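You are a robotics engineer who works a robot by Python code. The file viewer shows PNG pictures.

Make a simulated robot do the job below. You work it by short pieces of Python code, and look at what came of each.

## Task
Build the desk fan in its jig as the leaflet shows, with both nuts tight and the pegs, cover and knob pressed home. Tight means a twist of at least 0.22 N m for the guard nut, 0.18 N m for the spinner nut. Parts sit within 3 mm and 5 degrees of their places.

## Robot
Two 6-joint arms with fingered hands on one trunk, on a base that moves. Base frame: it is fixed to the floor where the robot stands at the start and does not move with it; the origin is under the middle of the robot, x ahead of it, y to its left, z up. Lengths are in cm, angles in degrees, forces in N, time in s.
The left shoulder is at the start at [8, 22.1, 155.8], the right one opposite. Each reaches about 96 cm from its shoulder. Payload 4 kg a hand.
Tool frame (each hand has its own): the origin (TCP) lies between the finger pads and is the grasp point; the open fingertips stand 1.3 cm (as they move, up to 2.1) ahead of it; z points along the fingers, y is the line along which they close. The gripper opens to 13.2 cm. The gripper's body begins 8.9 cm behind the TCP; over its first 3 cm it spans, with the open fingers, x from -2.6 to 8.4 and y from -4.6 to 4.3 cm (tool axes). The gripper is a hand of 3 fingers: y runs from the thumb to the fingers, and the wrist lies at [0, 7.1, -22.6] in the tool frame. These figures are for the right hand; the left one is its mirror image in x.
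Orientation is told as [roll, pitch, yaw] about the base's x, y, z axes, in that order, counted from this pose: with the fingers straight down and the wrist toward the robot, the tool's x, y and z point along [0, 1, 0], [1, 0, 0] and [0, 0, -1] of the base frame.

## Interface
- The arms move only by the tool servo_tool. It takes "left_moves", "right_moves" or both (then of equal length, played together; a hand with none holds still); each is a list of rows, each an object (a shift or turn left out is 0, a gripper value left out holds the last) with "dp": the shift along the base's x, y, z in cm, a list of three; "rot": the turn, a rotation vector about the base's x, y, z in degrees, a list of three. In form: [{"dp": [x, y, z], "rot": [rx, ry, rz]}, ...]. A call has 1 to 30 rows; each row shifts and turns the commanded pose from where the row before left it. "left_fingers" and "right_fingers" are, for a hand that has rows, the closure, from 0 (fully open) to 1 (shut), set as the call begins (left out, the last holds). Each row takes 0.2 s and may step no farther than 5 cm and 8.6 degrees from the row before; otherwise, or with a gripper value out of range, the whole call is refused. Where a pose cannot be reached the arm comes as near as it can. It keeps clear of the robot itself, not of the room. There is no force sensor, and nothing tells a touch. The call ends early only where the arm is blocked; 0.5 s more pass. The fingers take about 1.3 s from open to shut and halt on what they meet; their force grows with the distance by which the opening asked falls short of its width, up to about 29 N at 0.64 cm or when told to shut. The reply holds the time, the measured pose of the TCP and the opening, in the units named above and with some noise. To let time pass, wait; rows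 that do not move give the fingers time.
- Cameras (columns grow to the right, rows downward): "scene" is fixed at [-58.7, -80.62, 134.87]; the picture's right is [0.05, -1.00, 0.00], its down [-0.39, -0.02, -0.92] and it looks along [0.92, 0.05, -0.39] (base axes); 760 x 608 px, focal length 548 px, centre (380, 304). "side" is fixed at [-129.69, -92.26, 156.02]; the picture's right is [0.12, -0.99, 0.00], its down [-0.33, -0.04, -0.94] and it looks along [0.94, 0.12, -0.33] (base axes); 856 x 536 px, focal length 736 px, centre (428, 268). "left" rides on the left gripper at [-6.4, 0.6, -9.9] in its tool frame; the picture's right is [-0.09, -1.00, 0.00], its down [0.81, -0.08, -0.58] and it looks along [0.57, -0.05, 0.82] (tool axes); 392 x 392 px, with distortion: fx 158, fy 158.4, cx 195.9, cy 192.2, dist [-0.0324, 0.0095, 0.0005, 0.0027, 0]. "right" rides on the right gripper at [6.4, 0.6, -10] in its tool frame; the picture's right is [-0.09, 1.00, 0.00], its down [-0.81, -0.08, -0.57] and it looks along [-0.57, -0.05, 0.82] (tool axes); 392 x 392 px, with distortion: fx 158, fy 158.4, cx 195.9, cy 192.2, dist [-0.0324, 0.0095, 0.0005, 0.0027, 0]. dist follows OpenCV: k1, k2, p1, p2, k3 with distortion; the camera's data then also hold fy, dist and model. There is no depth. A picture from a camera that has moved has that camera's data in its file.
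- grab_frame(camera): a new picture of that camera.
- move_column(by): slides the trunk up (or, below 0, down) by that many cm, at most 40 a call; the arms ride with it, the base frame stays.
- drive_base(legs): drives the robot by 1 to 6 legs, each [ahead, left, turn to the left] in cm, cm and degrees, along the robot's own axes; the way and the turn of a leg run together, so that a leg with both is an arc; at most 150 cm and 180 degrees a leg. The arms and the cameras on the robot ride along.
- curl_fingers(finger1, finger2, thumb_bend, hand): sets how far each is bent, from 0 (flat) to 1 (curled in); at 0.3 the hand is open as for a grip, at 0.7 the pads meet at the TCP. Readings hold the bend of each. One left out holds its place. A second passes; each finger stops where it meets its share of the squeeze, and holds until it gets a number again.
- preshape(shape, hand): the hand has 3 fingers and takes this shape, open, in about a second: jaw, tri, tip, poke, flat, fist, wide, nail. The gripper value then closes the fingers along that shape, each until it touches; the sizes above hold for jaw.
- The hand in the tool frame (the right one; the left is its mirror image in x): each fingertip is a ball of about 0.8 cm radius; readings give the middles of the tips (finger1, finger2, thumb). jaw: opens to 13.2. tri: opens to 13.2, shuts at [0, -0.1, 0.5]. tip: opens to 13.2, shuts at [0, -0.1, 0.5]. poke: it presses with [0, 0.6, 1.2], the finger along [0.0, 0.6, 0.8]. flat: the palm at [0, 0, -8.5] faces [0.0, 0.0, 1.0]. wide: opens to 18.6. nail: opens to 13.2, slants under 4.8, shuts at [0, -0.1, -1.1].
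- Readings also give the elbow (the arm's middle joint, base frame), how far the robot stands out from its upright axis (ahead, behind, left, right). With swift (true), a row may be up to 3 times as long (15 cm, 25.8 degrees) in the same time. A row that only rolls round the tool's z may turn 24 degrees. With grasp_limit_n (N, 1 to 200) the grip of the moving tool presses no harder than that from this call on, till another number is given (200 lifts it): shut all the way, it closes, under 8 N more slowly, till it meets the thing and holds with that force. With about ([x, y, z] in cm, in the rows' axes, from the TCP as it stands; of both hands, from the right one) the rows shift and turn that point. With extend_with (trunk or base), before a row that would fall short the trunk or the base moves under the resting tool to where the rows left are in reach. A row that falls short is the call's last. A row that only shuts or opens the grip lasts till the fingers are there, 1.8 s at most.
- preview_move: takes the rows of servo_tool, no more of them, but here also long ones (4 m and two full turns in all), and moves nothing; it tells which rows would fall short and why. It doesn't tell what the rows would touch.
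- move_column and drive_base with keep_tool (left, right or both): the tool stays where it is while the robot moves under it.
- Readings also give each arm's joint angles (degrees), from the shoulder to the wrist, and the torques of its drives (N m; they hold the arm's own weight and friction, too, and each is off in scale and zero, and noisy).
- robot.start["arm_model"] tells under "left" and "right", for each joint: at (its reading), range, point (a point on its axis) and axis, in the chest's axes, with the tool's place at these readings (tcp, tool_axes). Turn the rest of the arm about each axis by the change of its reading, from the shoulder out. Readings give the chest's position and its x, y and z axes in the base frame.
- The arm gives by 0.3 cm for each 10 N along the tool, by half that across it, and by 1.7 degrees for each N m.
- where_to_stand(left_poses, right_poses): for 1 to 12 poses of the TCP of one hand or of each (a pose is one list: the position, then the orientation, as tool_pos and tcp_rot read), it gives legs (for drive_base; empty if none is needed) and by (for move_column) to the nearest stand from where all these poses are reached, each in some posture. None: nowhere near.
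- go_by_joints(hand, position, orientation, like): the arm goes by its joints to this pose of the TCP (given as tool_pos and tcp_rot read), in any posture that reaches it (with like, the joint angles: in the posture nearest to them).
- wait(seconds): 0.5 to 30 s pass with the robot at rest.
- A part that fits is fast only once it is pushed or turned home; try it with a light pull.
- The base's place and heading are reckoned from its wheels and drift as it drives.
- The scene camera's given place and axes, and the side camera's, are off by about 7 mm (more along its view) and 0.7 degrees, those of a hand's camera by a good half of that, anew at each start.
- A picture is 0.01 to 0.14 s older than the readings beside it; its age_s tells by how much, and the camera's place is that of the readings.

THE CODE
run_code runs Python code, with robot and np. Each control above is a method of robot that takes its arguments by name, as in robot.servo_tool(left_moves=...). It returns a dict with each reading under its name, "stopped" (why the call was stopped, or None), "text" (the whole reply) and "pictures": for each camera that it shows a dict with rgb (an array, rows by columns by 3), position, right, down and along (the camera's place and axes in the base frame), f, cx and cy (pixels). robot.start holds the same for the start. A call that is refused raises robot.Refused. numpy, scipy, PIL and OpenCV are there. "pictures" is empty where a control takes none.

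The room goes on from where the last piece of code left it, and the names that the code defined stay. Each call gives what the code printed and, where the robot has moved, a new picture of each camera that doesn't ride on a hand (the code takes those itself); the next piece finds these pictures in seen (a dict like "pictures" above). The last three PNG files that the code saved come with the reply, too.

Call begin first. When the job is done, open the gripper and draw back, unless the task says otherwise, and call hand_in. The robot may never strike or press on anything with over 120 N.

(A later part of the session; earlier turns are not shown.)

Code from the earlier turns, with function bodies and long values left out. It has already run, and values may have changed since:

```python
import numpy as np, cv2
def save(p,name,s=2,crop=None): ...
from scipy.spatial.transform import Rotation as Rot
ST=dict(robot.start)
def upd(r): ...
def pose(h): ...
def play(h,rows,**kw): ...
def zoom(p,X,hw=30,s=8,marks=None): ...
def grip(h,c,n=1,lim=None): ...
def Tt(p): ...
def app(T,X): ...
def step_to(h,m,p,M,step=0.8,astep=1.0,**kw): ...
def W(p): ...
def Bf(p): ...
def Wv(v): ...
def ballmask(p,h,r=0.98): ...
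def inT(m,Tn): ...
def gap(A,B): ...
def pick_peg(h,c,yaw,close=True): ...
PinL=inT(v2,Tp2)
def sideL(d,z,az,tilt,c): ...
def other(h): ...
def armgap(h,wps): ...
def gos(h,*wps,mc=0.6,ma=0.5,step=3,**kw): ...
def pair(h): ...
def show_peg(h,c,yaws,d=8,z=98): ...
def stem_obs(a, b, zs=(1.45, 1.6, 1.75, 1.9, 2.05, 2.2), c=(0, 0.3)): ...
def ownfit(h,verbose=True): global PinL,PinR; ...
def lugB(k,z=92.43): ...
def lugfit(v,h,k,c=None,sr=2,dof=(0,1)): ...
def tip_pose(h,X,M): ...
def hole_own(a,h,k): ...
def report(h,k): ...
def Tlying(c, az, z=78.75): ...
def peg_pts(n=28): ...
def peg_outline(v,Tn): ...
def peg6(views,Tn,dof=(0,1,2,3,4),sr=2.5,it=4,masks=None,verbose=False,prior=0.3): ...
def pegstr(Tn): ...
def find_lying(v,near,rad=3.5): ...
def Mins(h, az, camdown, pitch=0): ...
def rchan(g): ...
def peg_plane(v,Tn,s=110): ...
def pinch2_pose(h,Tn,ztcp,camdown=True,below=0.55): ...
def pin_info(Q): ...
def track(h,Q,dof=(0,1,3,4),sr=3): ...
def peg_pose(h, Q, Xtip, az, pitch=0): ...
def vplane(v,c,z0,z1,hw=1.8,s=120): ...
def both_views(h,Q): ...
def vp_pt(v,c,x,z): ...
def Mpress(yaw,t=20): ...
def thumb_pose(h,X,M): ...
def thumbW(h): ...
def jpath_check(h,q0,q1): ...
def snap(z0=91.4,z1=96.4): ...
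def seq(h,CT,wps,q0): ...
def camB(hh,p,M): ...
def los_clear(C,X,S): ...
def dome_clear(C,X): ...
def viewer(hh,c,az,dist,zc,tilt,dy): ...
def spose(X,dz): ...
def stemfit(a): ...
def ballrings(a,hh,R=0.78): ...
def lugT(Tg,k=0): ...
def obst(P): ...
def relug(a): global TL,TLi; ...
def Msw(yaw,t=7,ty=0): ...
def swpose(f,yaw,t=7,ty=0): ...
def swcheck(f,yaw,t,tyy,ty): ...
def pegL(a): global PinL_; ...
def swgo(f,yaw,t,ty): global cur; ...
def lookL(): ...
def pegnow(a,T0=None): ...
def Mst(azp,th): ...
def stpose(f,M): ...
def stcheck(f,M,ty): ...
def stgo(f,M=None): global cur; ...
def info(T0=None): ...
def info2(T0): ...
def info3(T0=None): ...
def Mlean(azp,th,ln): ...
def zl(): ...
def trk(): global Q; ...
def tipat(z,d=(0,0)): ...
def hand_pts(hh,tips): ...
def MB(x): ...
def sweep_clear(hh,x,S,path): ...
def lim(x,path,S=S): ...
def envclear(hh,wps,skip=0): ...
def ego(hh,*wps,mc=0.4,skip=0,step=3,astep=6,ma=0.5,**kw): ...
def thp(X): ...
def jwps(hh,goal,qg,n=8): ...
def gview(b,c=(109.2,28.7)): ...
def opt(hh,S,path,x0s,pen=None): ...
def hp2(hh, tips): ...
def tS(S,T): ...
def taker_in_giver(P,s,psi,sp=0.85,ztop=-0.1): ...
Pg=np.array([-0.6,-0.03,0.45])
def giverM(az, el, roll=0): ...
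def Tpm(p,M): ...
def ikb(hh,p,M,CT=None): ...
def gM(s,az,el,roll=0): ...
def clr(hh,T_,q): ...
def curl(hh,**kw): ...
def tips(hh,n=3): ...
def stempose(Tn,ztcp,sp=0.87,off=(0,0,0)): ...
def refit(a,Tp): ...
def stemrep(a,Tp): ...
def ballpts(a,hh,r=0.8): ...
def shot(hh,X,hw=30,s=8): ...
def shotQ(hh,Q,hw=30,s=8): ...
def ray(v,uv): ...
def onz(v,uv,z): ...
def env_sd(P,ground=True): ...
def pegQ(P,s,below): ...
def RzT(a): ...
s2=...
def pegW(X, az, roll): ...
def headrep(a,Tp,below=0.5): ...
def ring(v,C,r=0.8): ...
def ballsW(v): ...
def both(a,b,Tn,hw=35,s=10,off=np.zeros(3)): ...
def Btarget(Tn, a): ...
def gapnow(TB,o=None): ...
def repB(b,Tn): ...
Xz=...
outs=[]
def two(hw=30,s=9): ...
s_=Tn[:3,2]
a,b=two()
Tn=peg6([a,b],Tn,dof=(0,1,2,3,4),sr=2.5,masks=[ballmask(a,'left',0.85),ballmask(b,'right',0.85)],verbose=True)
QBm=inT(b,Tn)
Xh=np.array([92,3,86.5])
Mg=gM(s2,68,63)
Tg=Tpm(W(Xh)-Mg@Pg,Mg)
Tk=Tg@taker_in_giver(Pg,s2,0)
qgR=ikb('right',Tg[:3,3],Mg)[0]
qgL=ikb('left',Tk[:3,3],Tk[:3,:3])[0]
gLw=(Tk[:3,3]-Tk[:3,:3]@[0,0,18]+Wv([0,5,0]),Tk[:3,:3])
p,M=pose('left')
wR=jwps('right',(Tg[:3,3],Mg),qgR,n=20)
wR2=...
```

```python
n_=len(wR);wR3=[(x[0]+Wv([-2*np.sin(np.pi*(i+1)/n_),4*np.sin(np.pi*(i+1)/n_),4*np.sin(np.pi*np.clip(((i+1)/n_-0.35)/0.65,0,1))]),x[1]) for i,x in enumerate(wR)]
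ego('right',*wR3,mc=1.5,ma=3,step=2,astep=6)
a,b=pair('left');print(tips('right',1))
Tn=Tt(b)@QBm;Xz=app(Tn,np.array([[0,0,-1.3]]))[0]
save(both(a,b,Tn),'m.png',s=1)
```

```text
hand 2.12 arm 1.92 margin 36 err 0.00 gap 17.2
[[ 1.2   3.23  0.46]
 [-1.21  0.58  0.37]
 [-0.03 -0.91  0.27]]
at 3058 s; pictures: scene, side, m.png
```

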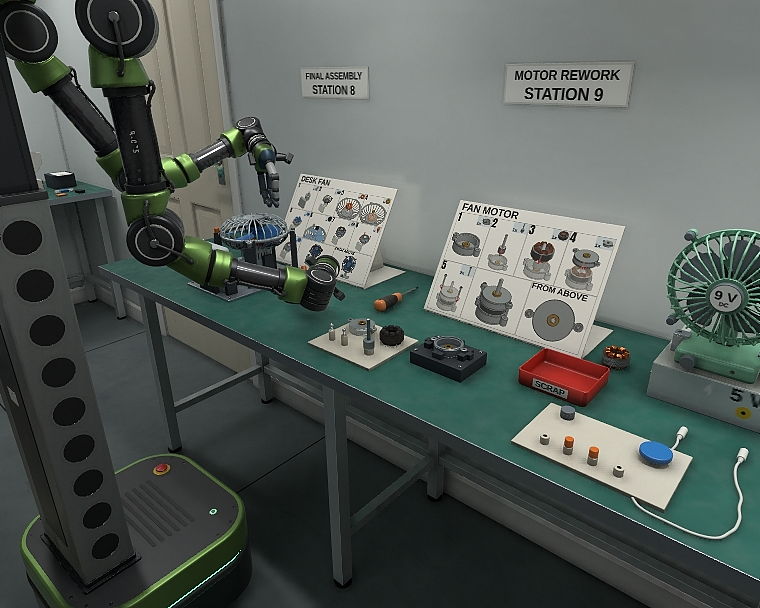

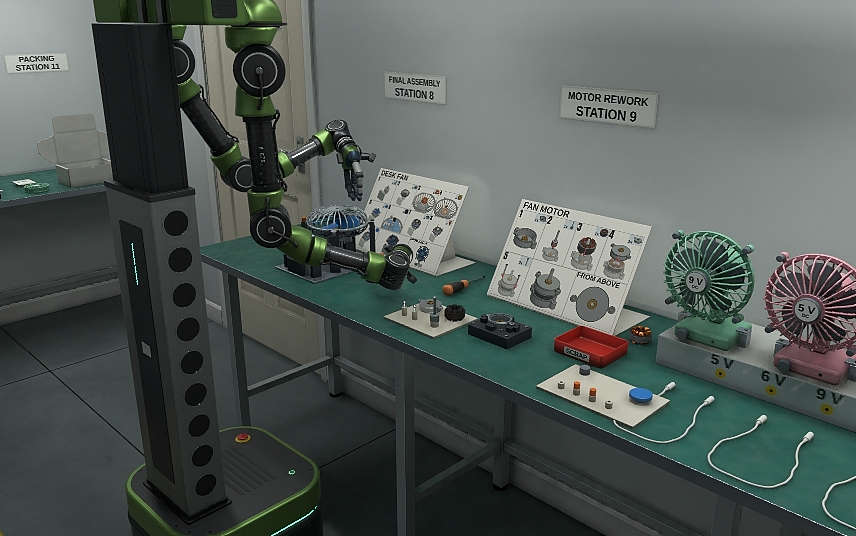

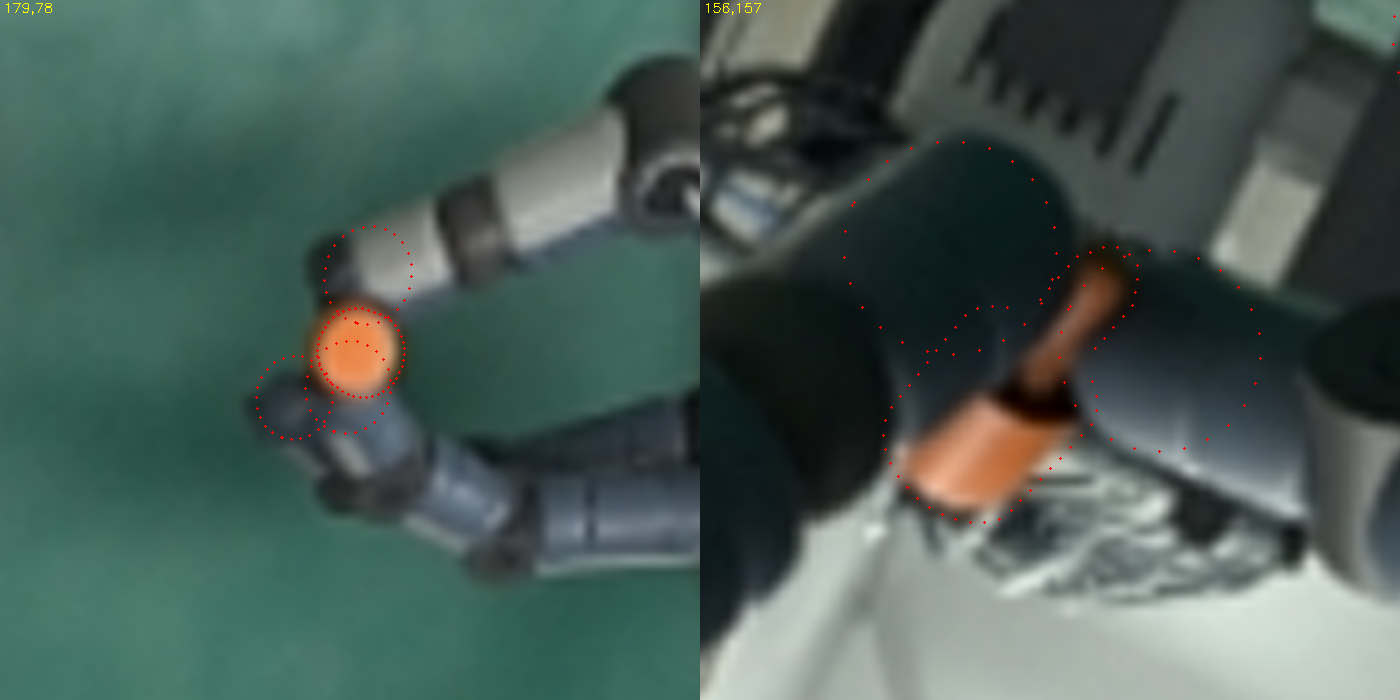

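```python
curl('left',finger1=0.65,finger2=0.65,thumb_bend=0.65);curl('left',finger1=0.65,finger2=0.65,thumb_bend=0.65);print(tips('left',1))
def Ktarget(Tn,b,ztop=-0.1,y0=0.32):
    s=-Tn[:3,2];y=b['tM'][:,2]-s*(b['tM'][:,2]@s);y/=np.linalg.norm(y);M=np.c_[np.cross(y,s),y,s]
    return Tpm(Tn[:3,3]-M@np.array([0,y0,ztop]),M)
def fit2(a,b,Tn,sr=2.5): return peg6([a,b],Tn,dof=(0,1,2,3,4),sr=sr,masks=[ballmask(a,'left',0.85),ballmask(b,'right',0.85)],verbose=True)
Tn=fit2(a,b,Tn)
TK=Ktarget(Tn,b)
def gapL(TK): return gap(tS(hp2('right',ST['right_fingertips']),Tpm(*pose('right'))),tS(hp2('left',ST['left_fingertips']),TK))
print([(d,round(gapL(TK@Tpm([0,0,-d],np.eye(3))),2)) for d in (3,2,1,0.5,0)])
w=[TK@Tpm([0,0,-d],np.eye(3)) for d in (10,3)]
ego('left',*[(T_[:3,3],T_[:3,:3]) for T_ in w],mc=1,ma=0,step=2,astep=4)
a,b=pair('left');Tn=fit2(a,b,Tn);Qa=inT(a,Tn);print(Qa[:3,3].round(2),-Qa[:3,2].round(2))
save(both(a,b,Tn,hw=40,s=9),'m.png',s=1)
```

```text
[[-1.25  2.01  0.46]
 [ 1.12  1.77  0.48]
 [ 0.01 -1.71  0.4 ]]
peg head centre [92.56  3.89 87.97] stem az -123.5 el -50.6 n 65 med 0.13
[(3, np.float64(3.1)), (2, np.float64(2.24)), (1, np.float64(1.46)), (0.5, np.float64(1.07)), (0, np.float64(0.68))]
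hand 3.10 arm 2.69 margin 12 err 0.00 gap 2.8
peg head centre [92.58  3.76 87.92] stem az -115.9 el -58.4 n 57 med 0.16
[0.02 0.18 3.07] [-0.09  0.12  0.99]
at 3065 s; pictures: scene, side, m.png
```

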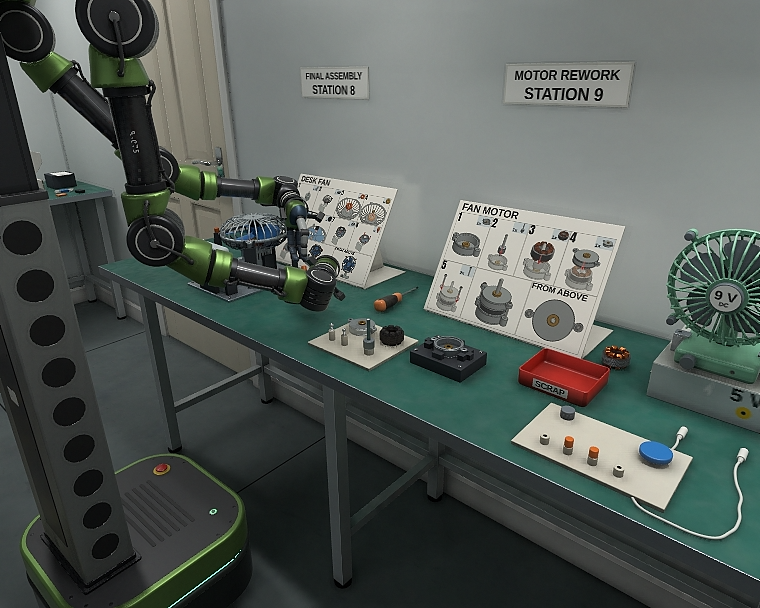

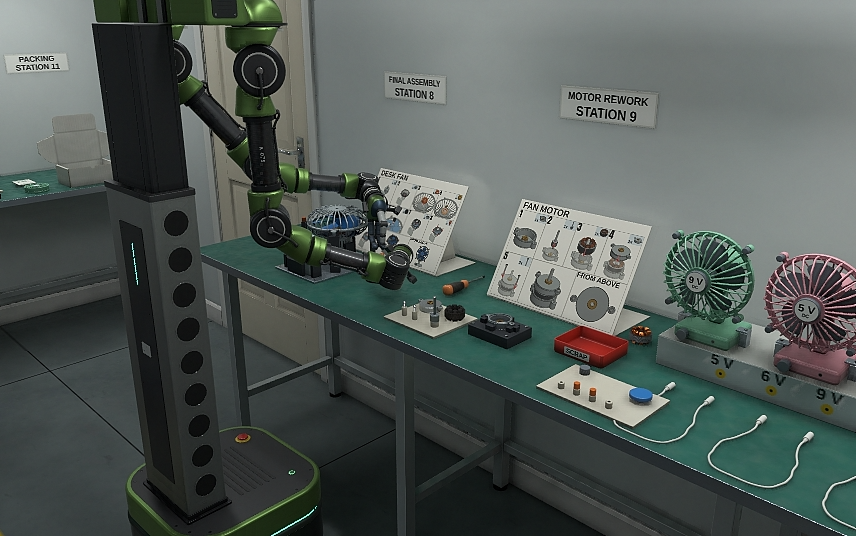

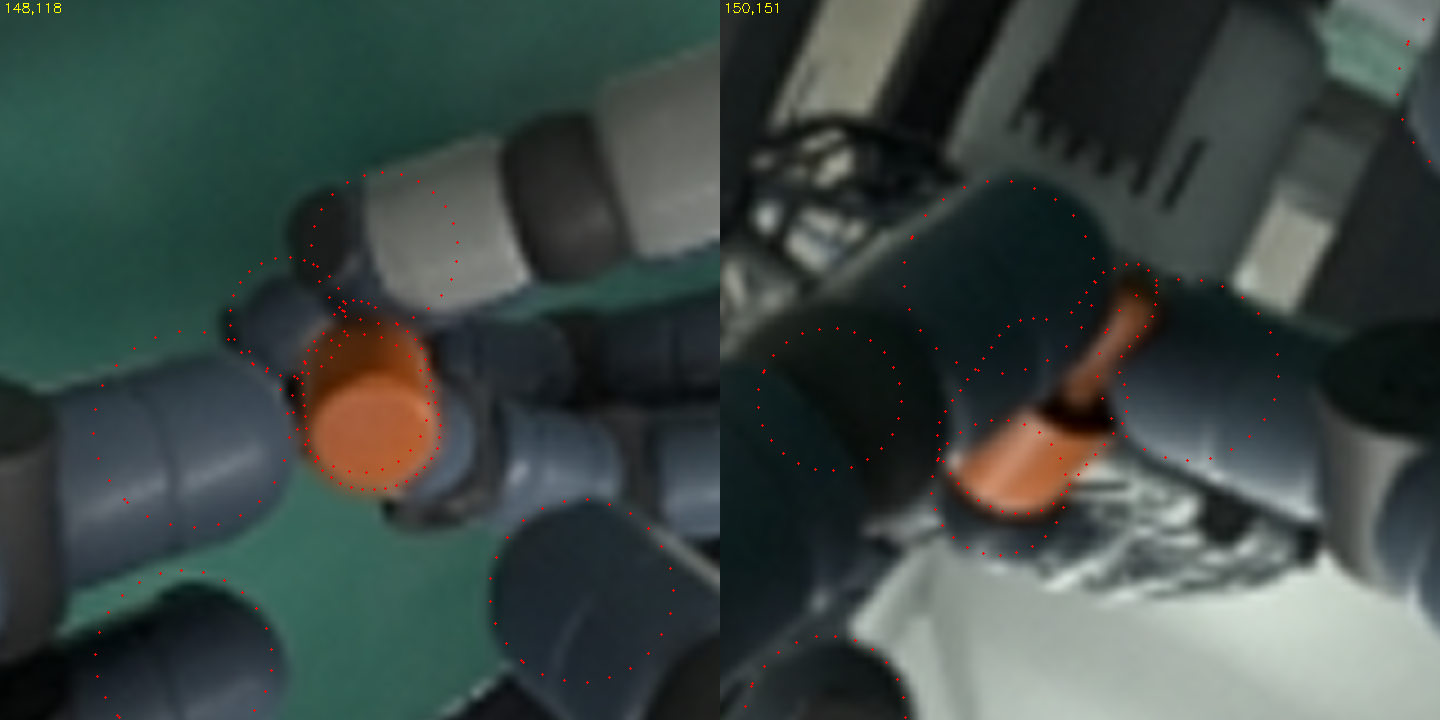

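```python
def withdir(Tn,s):
    T=Tn.copy();s=s/np.linalg.norm(s);R_=Rot.align_vectors([-s],[T[:3,2]])[0].as_matrix();T[:3,:3]=R_@T[:3,:3];return T
Tn=withdir(Tn,a['tM']@np.array([-0.045,0.10,1]))
outs=[]
for d in (1.2,):
    T_=Ktarget(Tn,b)@Tpm([0,0,-d],np.eye(3));print(round(gapL(T_),2))
    step_to('left',a,T_[:3,3],T_[:3,:3],step=0.4,astep=1.5)
    a,b=pair('left');T2=fit2(a,b,Tn);Qa=inT(a,T2);print(Qa[:3,3].round(2),-Qa[:3,2].round(2))
    outs.append(both(a,b,T2,hw=35,s=11))
save(np.vstack(outs),'m.png',s=1)
```

```text
1.44
peg head centre [92.56  3.77 87.91] stem az -127.2 el -54.1 n 56 med 0.18
[-0.01  0.34  1.13] [ 0.07 -0.03  1.  ]
at 3067 s; pictures: scene, side, m.png
```

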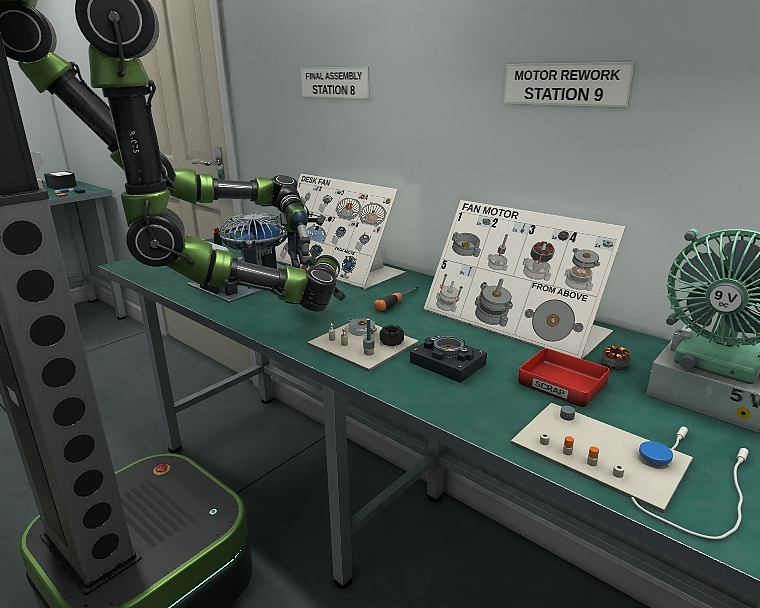

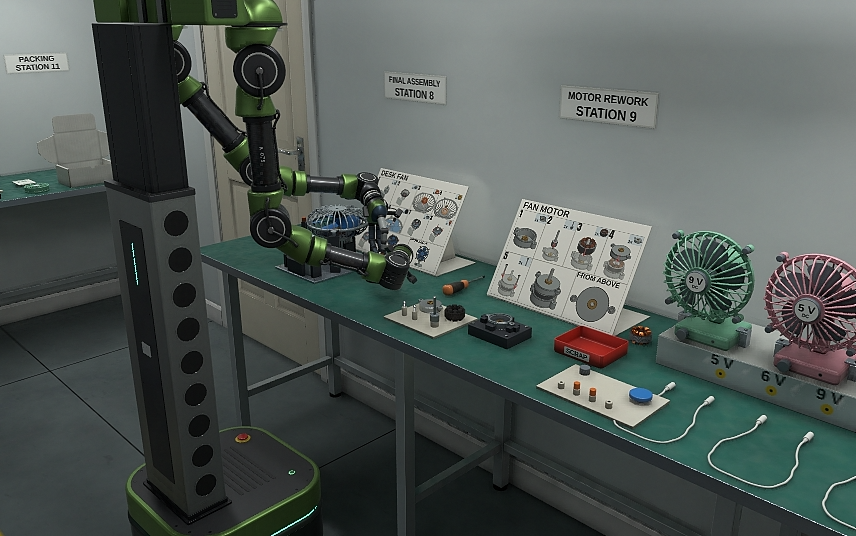

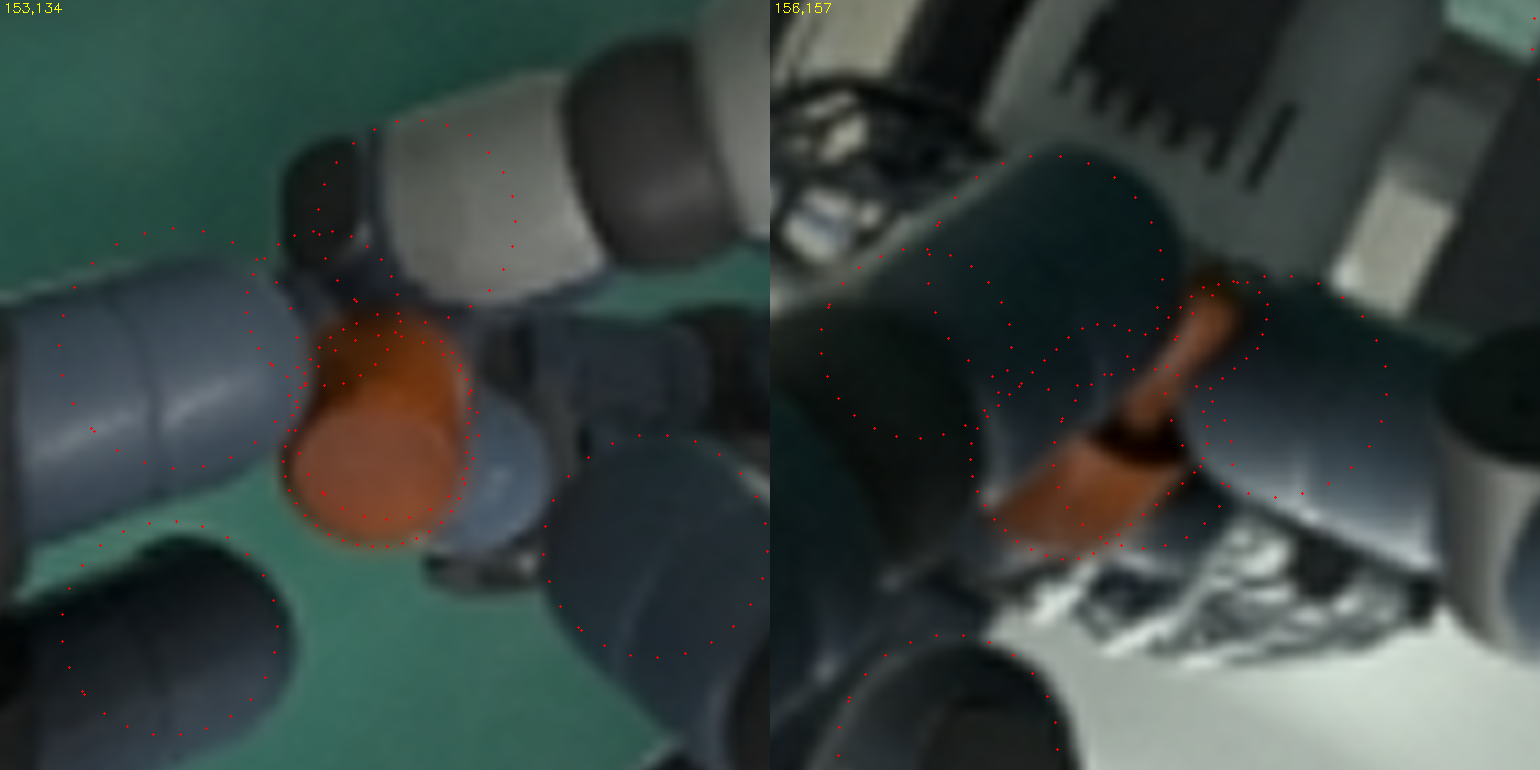

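```python
Tn=withdir(T2,a['tM']@np.array([0.02,-0.015,1]))
T_=Ktarget(Tn,b,ztop=-0.15,y0=0.38)@Tpm([-0.03,0,0],np.eye(3));print(round(gapL(T_),2))
step_to('left',a,T_[:3,3],T_[:3,:3],step=0.3,astep=1.5)
a,b=pair('left');T2=fit2(a,b,Tn);Qa=inT(a,T2);print(Qa[:3,3].round(2),-Qa[:3,2].round(2))
outs=[];Xz=app(T2,np.array([[0,0,-0.9]]))[0];two()
for f,tb in((0.67,0.668),(0.695,0.692)):
    curl('left',finger1=f,finger2=f,thumb_bend=tb);print(tips('left',2).tolist());a,b=two()
save(np.hstack(outs),'m.png',s=1)
```

```text
0.42
peg head centre [92.49  3.8  87.95] stem az -128.7 el -52.6 n 50 med 0.15
[ 0.05  0.49 -0.21] [ 0.07 -0.04  1.  ]
[[-1.19, 1.39, 0.44], [1.2, 1.43, 0.52], [-0.06, -1.62, 0.4]]
[[-1.19, 1.39, 0.44], [1.21, 1.29, 0.54], [0.01, -1.07, 0.4]]
at 3075 s; pictures: scene, side, m.png
```

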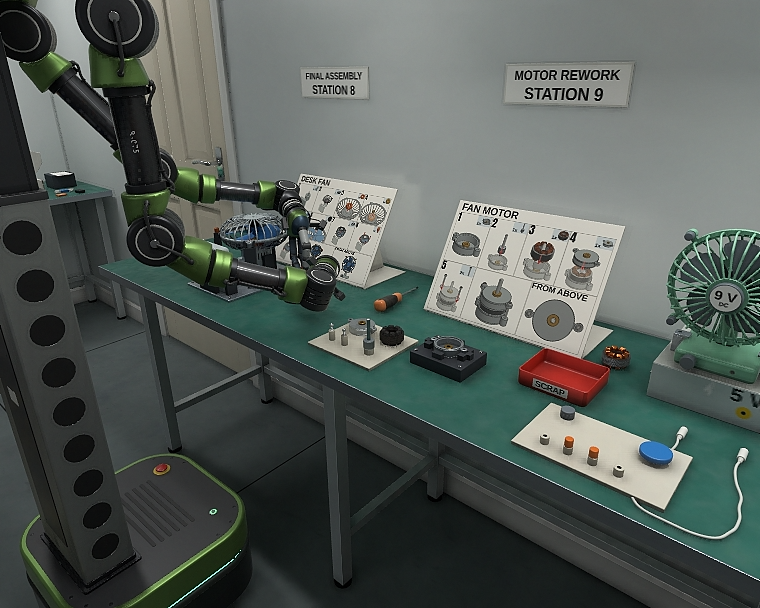

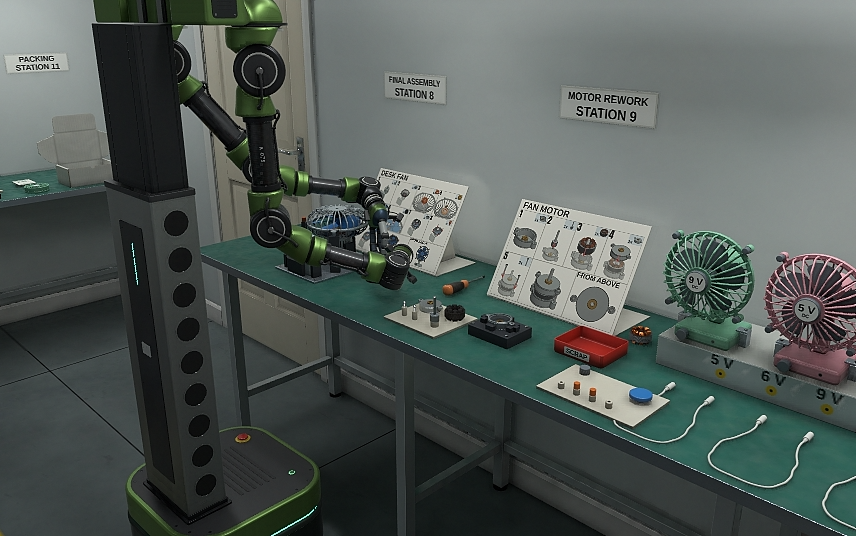

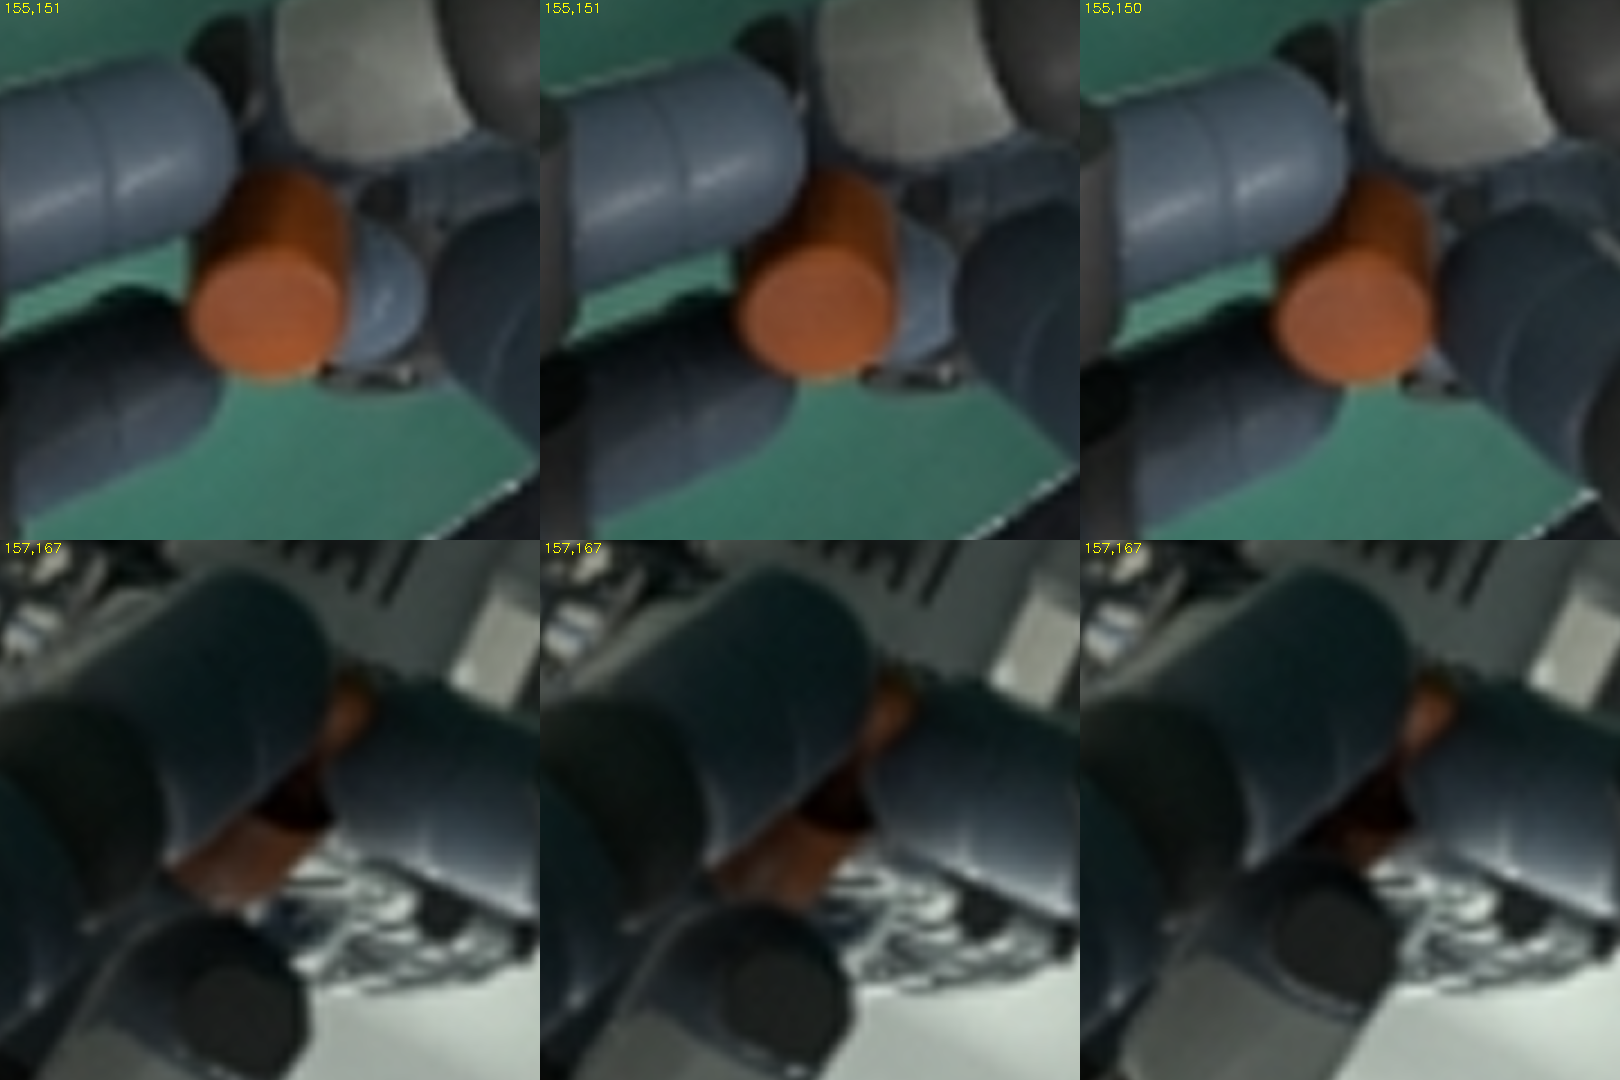

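```python
outs=[]
curl('left',finger1=0.70,finger2=0.70,thumb_bend=0.706);print(tips('left',2).tolist(),ST['left_bend']);a,b=two()
upd(robot.wait(seconds=1));print(tips('left',1).tolist(),tips('right',1).tolist());a,b=two()
save(np.hstack(outs),'m.png',s=1)
```

```text
[[-1.21, 1.43, 0.65], [1.21, 1.29, 0.54], [-0.01, -0.93, 0.39]] [0.66, 0.67, 0.7]
[[-1.21, 1.43, 0.65], [1.21, 1.29, 0.54], [-0.01, -0.93, 0.39]] [[1.2, 3.23, 0.46], [-1.21, 0.58, 0.37], [-0.03, -0.91, 0.27]]
at 3081 s; pictures: scene, side, m.png
```

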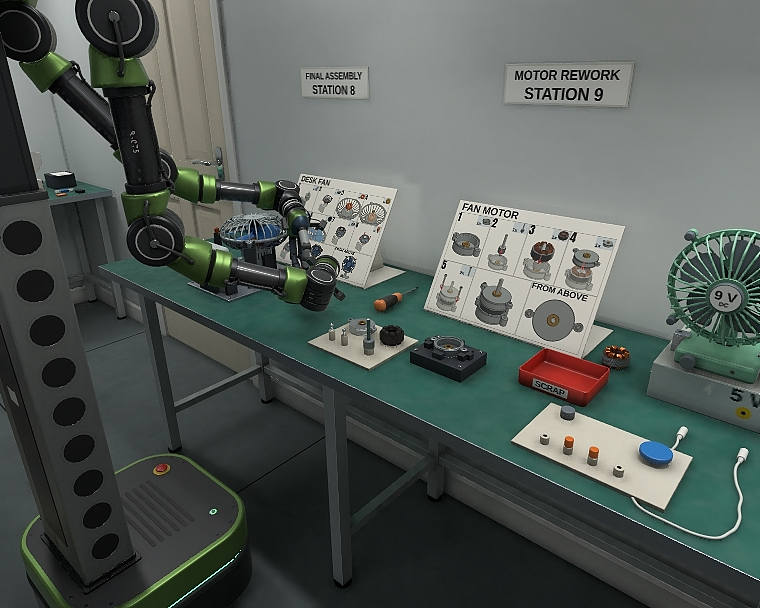

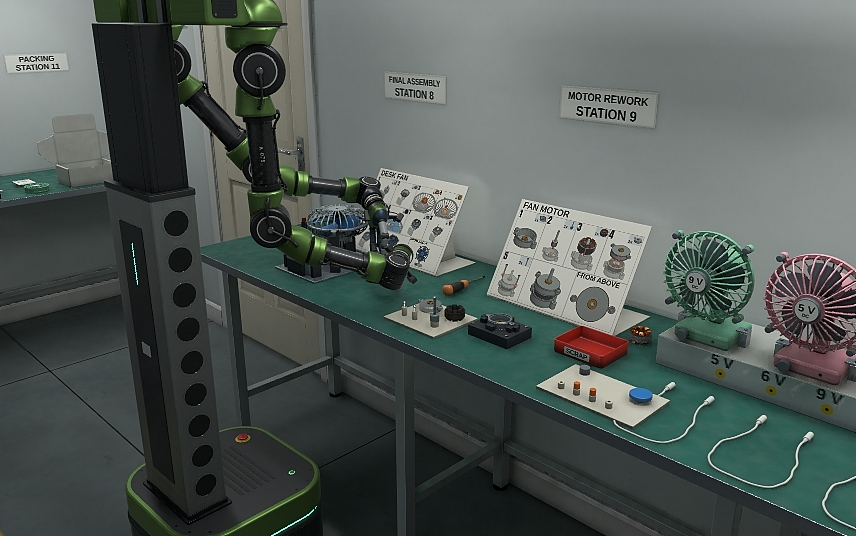

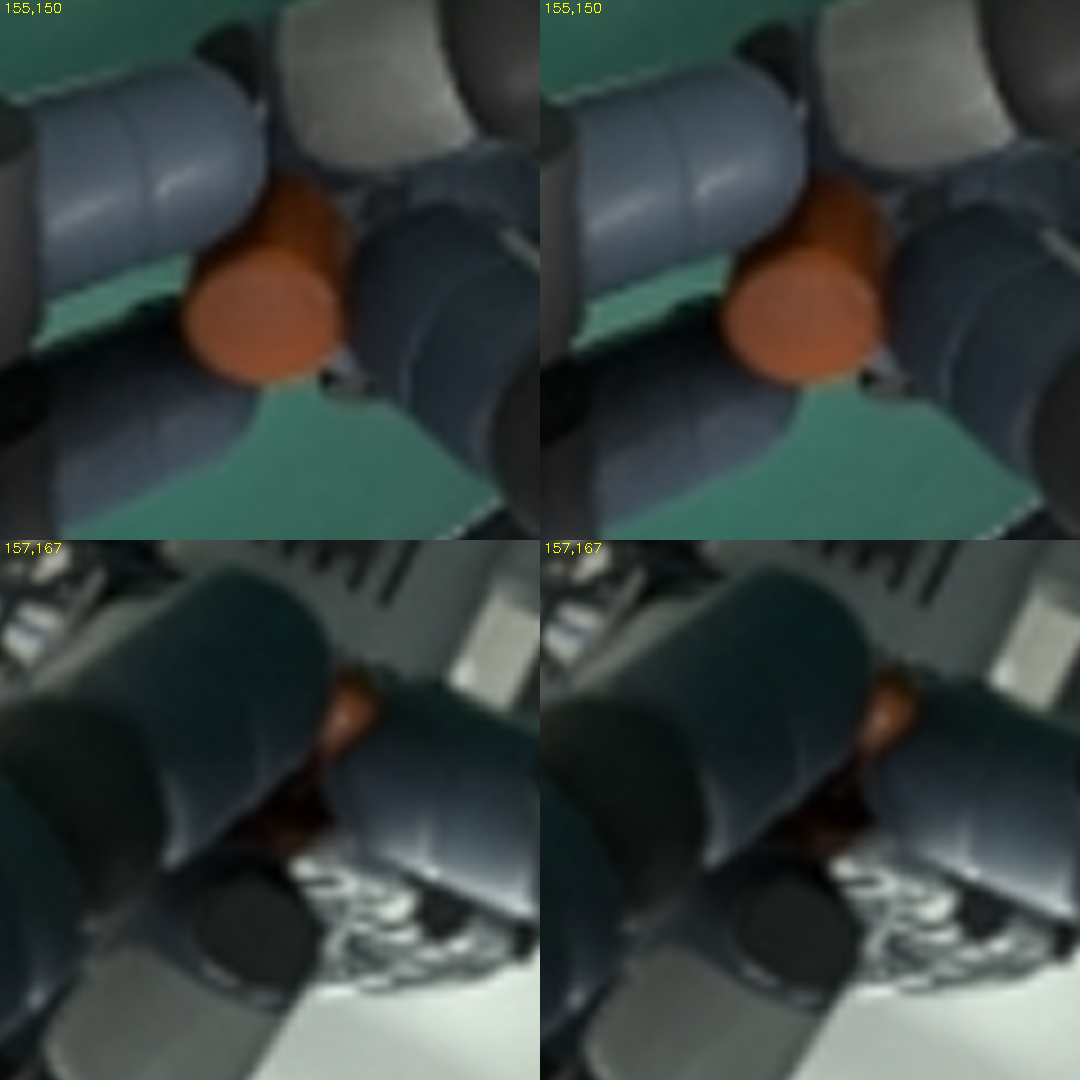

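```python
outs=[]
curl('left',thumb_bend=0.712);print(tips('left',1).tolist())
curl('right',finger2=0.695,thumb_bend=0.693);a,b=two();print(tips('left',1).tolist(),tips('right',1).tolist())
save(np.hstack(outs),'m.png',s=1)
```

```text
[[-1.22, 1.56, 0.61], [1.21, 1.36, 0.65], [0.09, -0.68, 0.26]]
[[-1.22, 1.56, 0.61], [1.21, 1.36, 0.65], [0.09, -0.68, 0.26]] [[1.2, 3.23, 0.46], [-1.16, 0.96, 0.51], [-0.03, -1.0, 0.41]]
at 3085 s; pictures: scene, side, m.png
```

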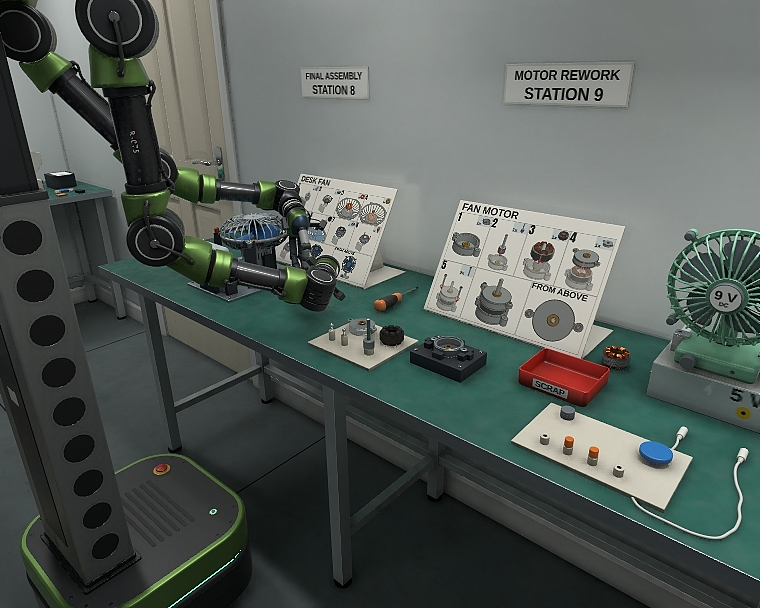

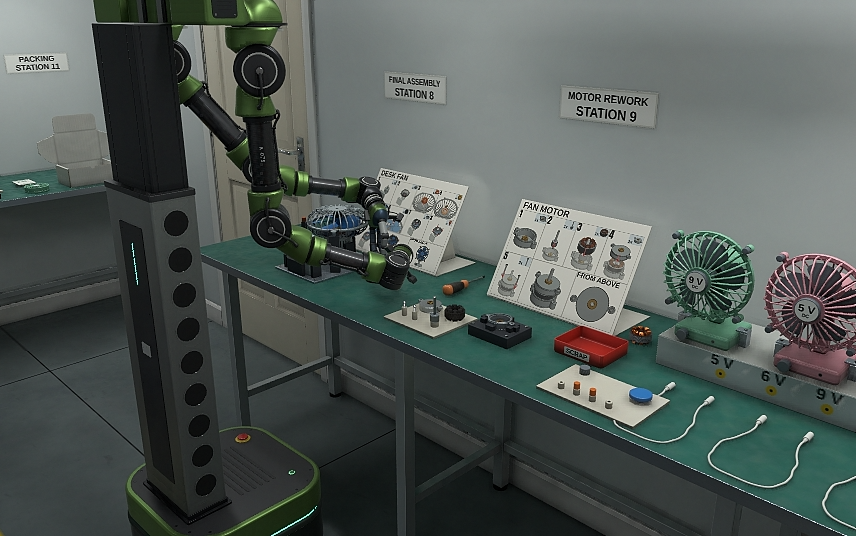

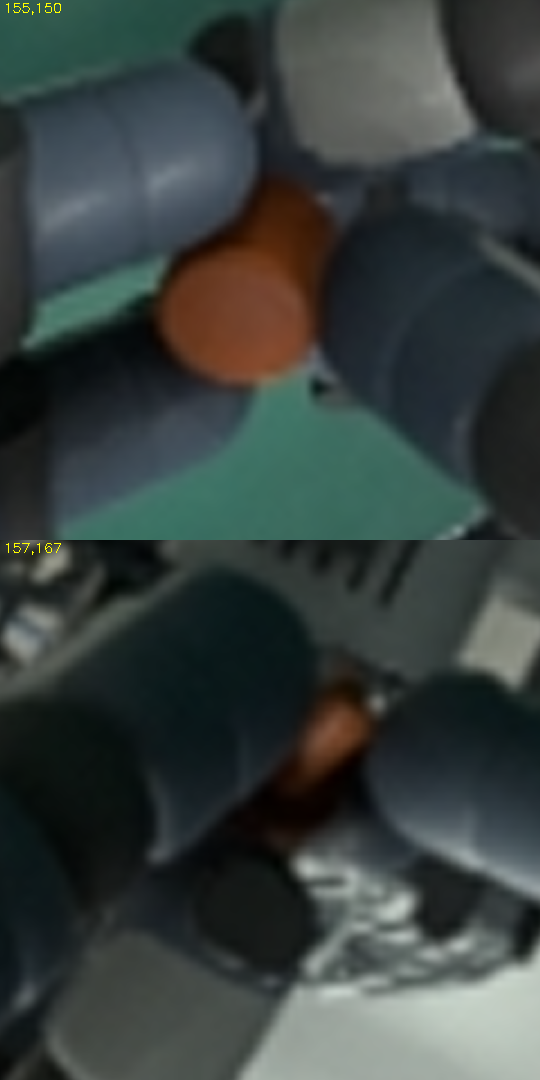

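```python
outs=[]
curl('left',thumb_bend=0.707);print(tips('left',1).tolist());a,b=two()
curl('left',finger1=0.69,finger2=0.69);print(tips('left',1).tolist());a,b=two()
save(np.hstack(outs),'m.png',s=1)
```

```text
[[-1.22, 1.56, 0.61], [1.22, 1.1, 0.57], [-0.05, -1.12, 0.37]]
[[-1.25, 1.42, 0.59], [1.26, 0.99, 0.52], [0.0, -0.93, 0.43]]
at 3090 s; pictures: scene, side, m.png
```

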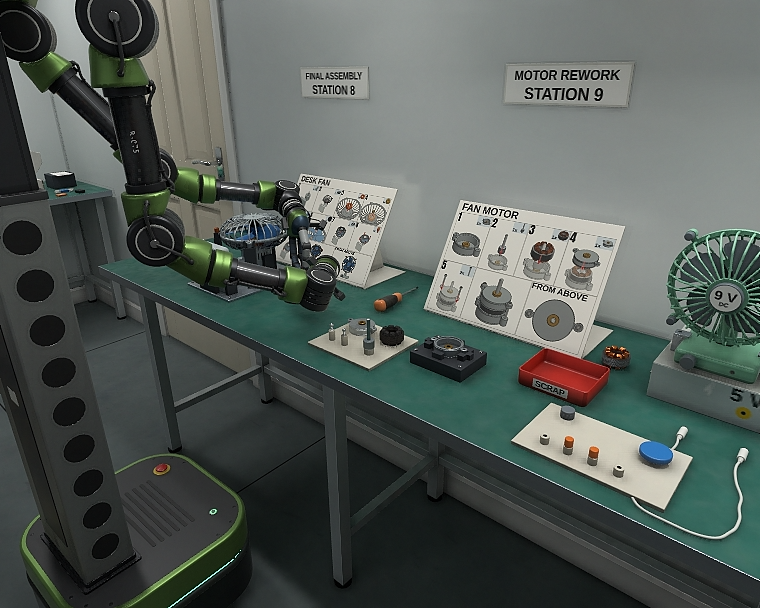

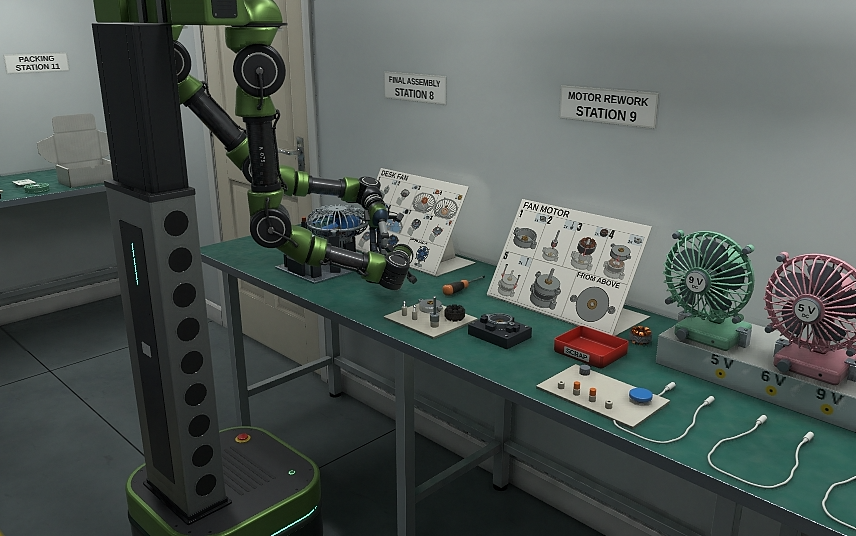

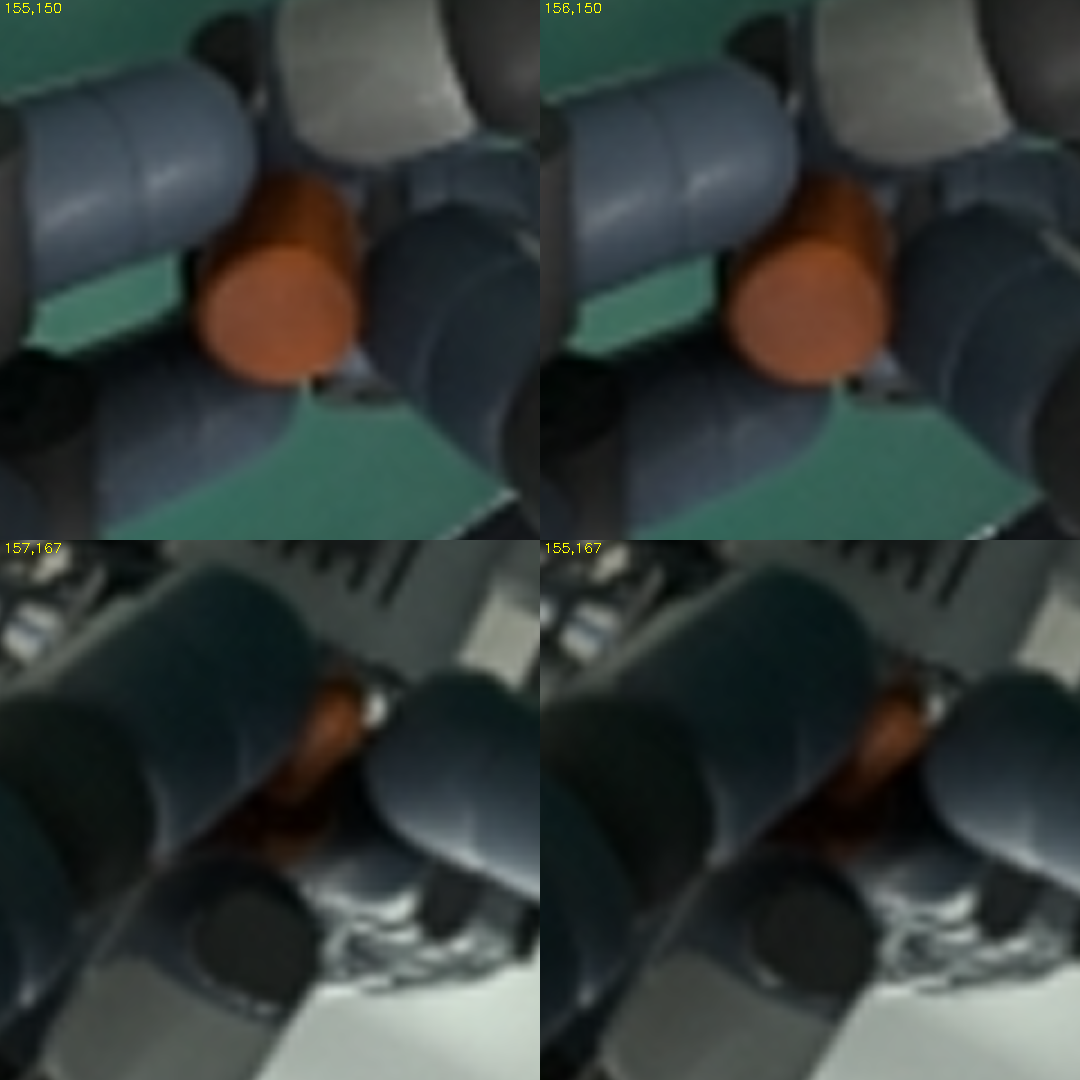

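```python
outs=[]
curl('right',finger2=0.675,thumb_bend=0.675);a,b=two();print(tips('left',1).tolist())
M=pose('left')[1];play('left',[{'dp':(-0.25*M[:,2]).tolist()}]*2);a,b=two();print(tips('left',1).tolist())
save(np.hstack(outs),'m.png',s=1)
```

```text
[[-1.25, 1.42, 0.59], [1.26, 0.99, 0.52], [0.0, -0.93, 0.43]]
[[-1.17, 1.28, 0.56], [1.22, 1.0, 0.48], [0.02, -1.01, 0.29]]
at 3094 s; pictures: scene, side, m.png
```

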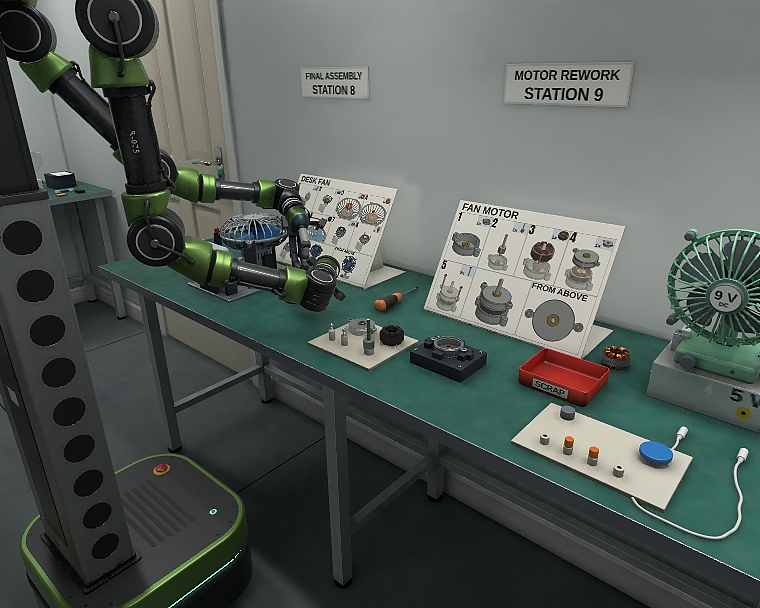

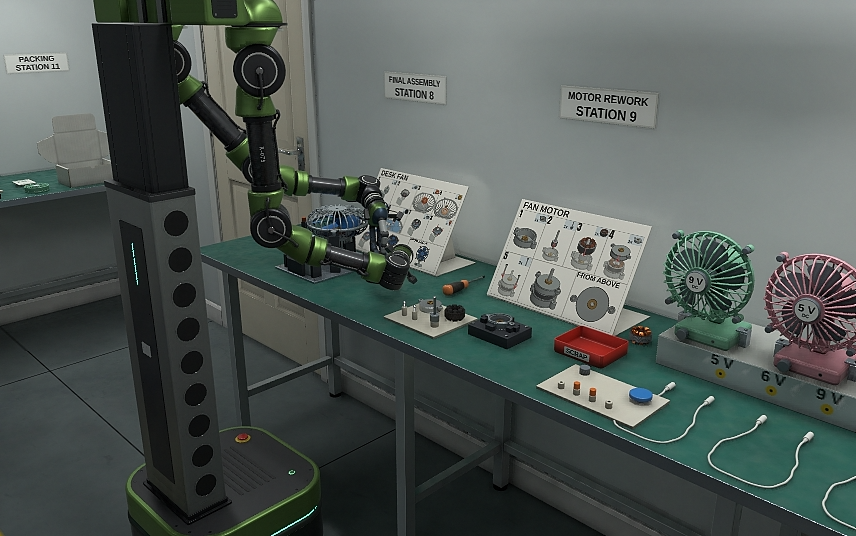

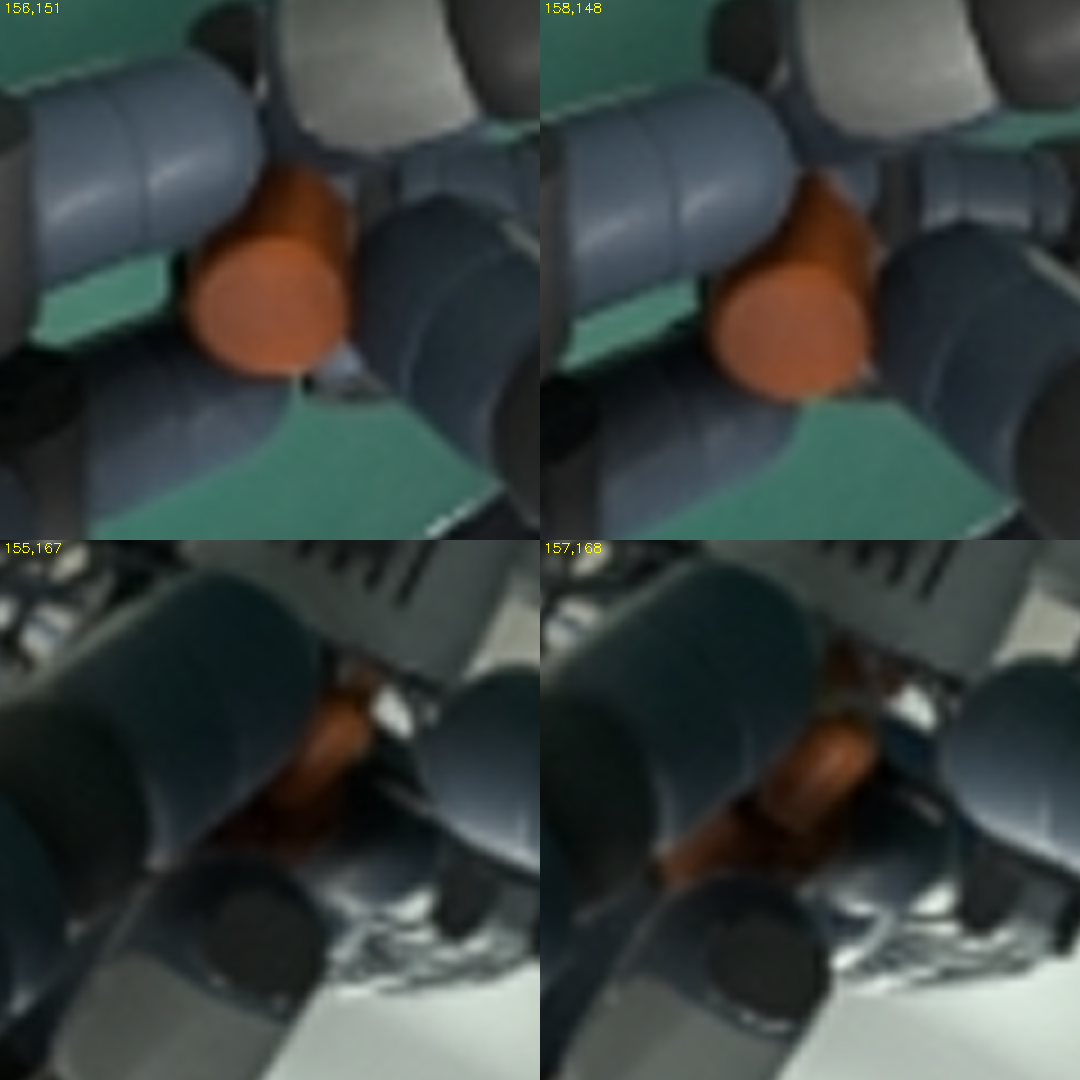

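```python
M=pose('left')[1];play('left',[{'dp':(-0.4*M[:,2]).tolist()}]*5)
Mr=pose('right')[1];play('right',[{'dp':(-0.5*Mr[:,2]+np.array([0,0,0.5])).tolist()}]*6)
grip('right',0.3,n=3,lim=200)
a,b=pair('left');print(tips('left',1).tolist())
Tn=Tt(a)@PinL;Tn=fit2(a,b,Tn,sr=4);Qa=inT(a,Tn);print(Qa[:3,3].round(2),-Qa[:3,2].round(2))
save(both(a,b,Tn,hw=35,s=11),'m.png',s=1)
```

```text
[[-1.17, 1.28, 0.56], [1.22, 1.0, 0.48], [-0.06, -1.0, 0.38]]
peg head centre [93.37  5.1  90.08] stem az -121.5 el -47.5 n 57 med 0.19
[ 0.05  0.43 -0.33] [ 0.01 -0.14  0.99]
at 3099 s; pictures: scene, side, m.png
```

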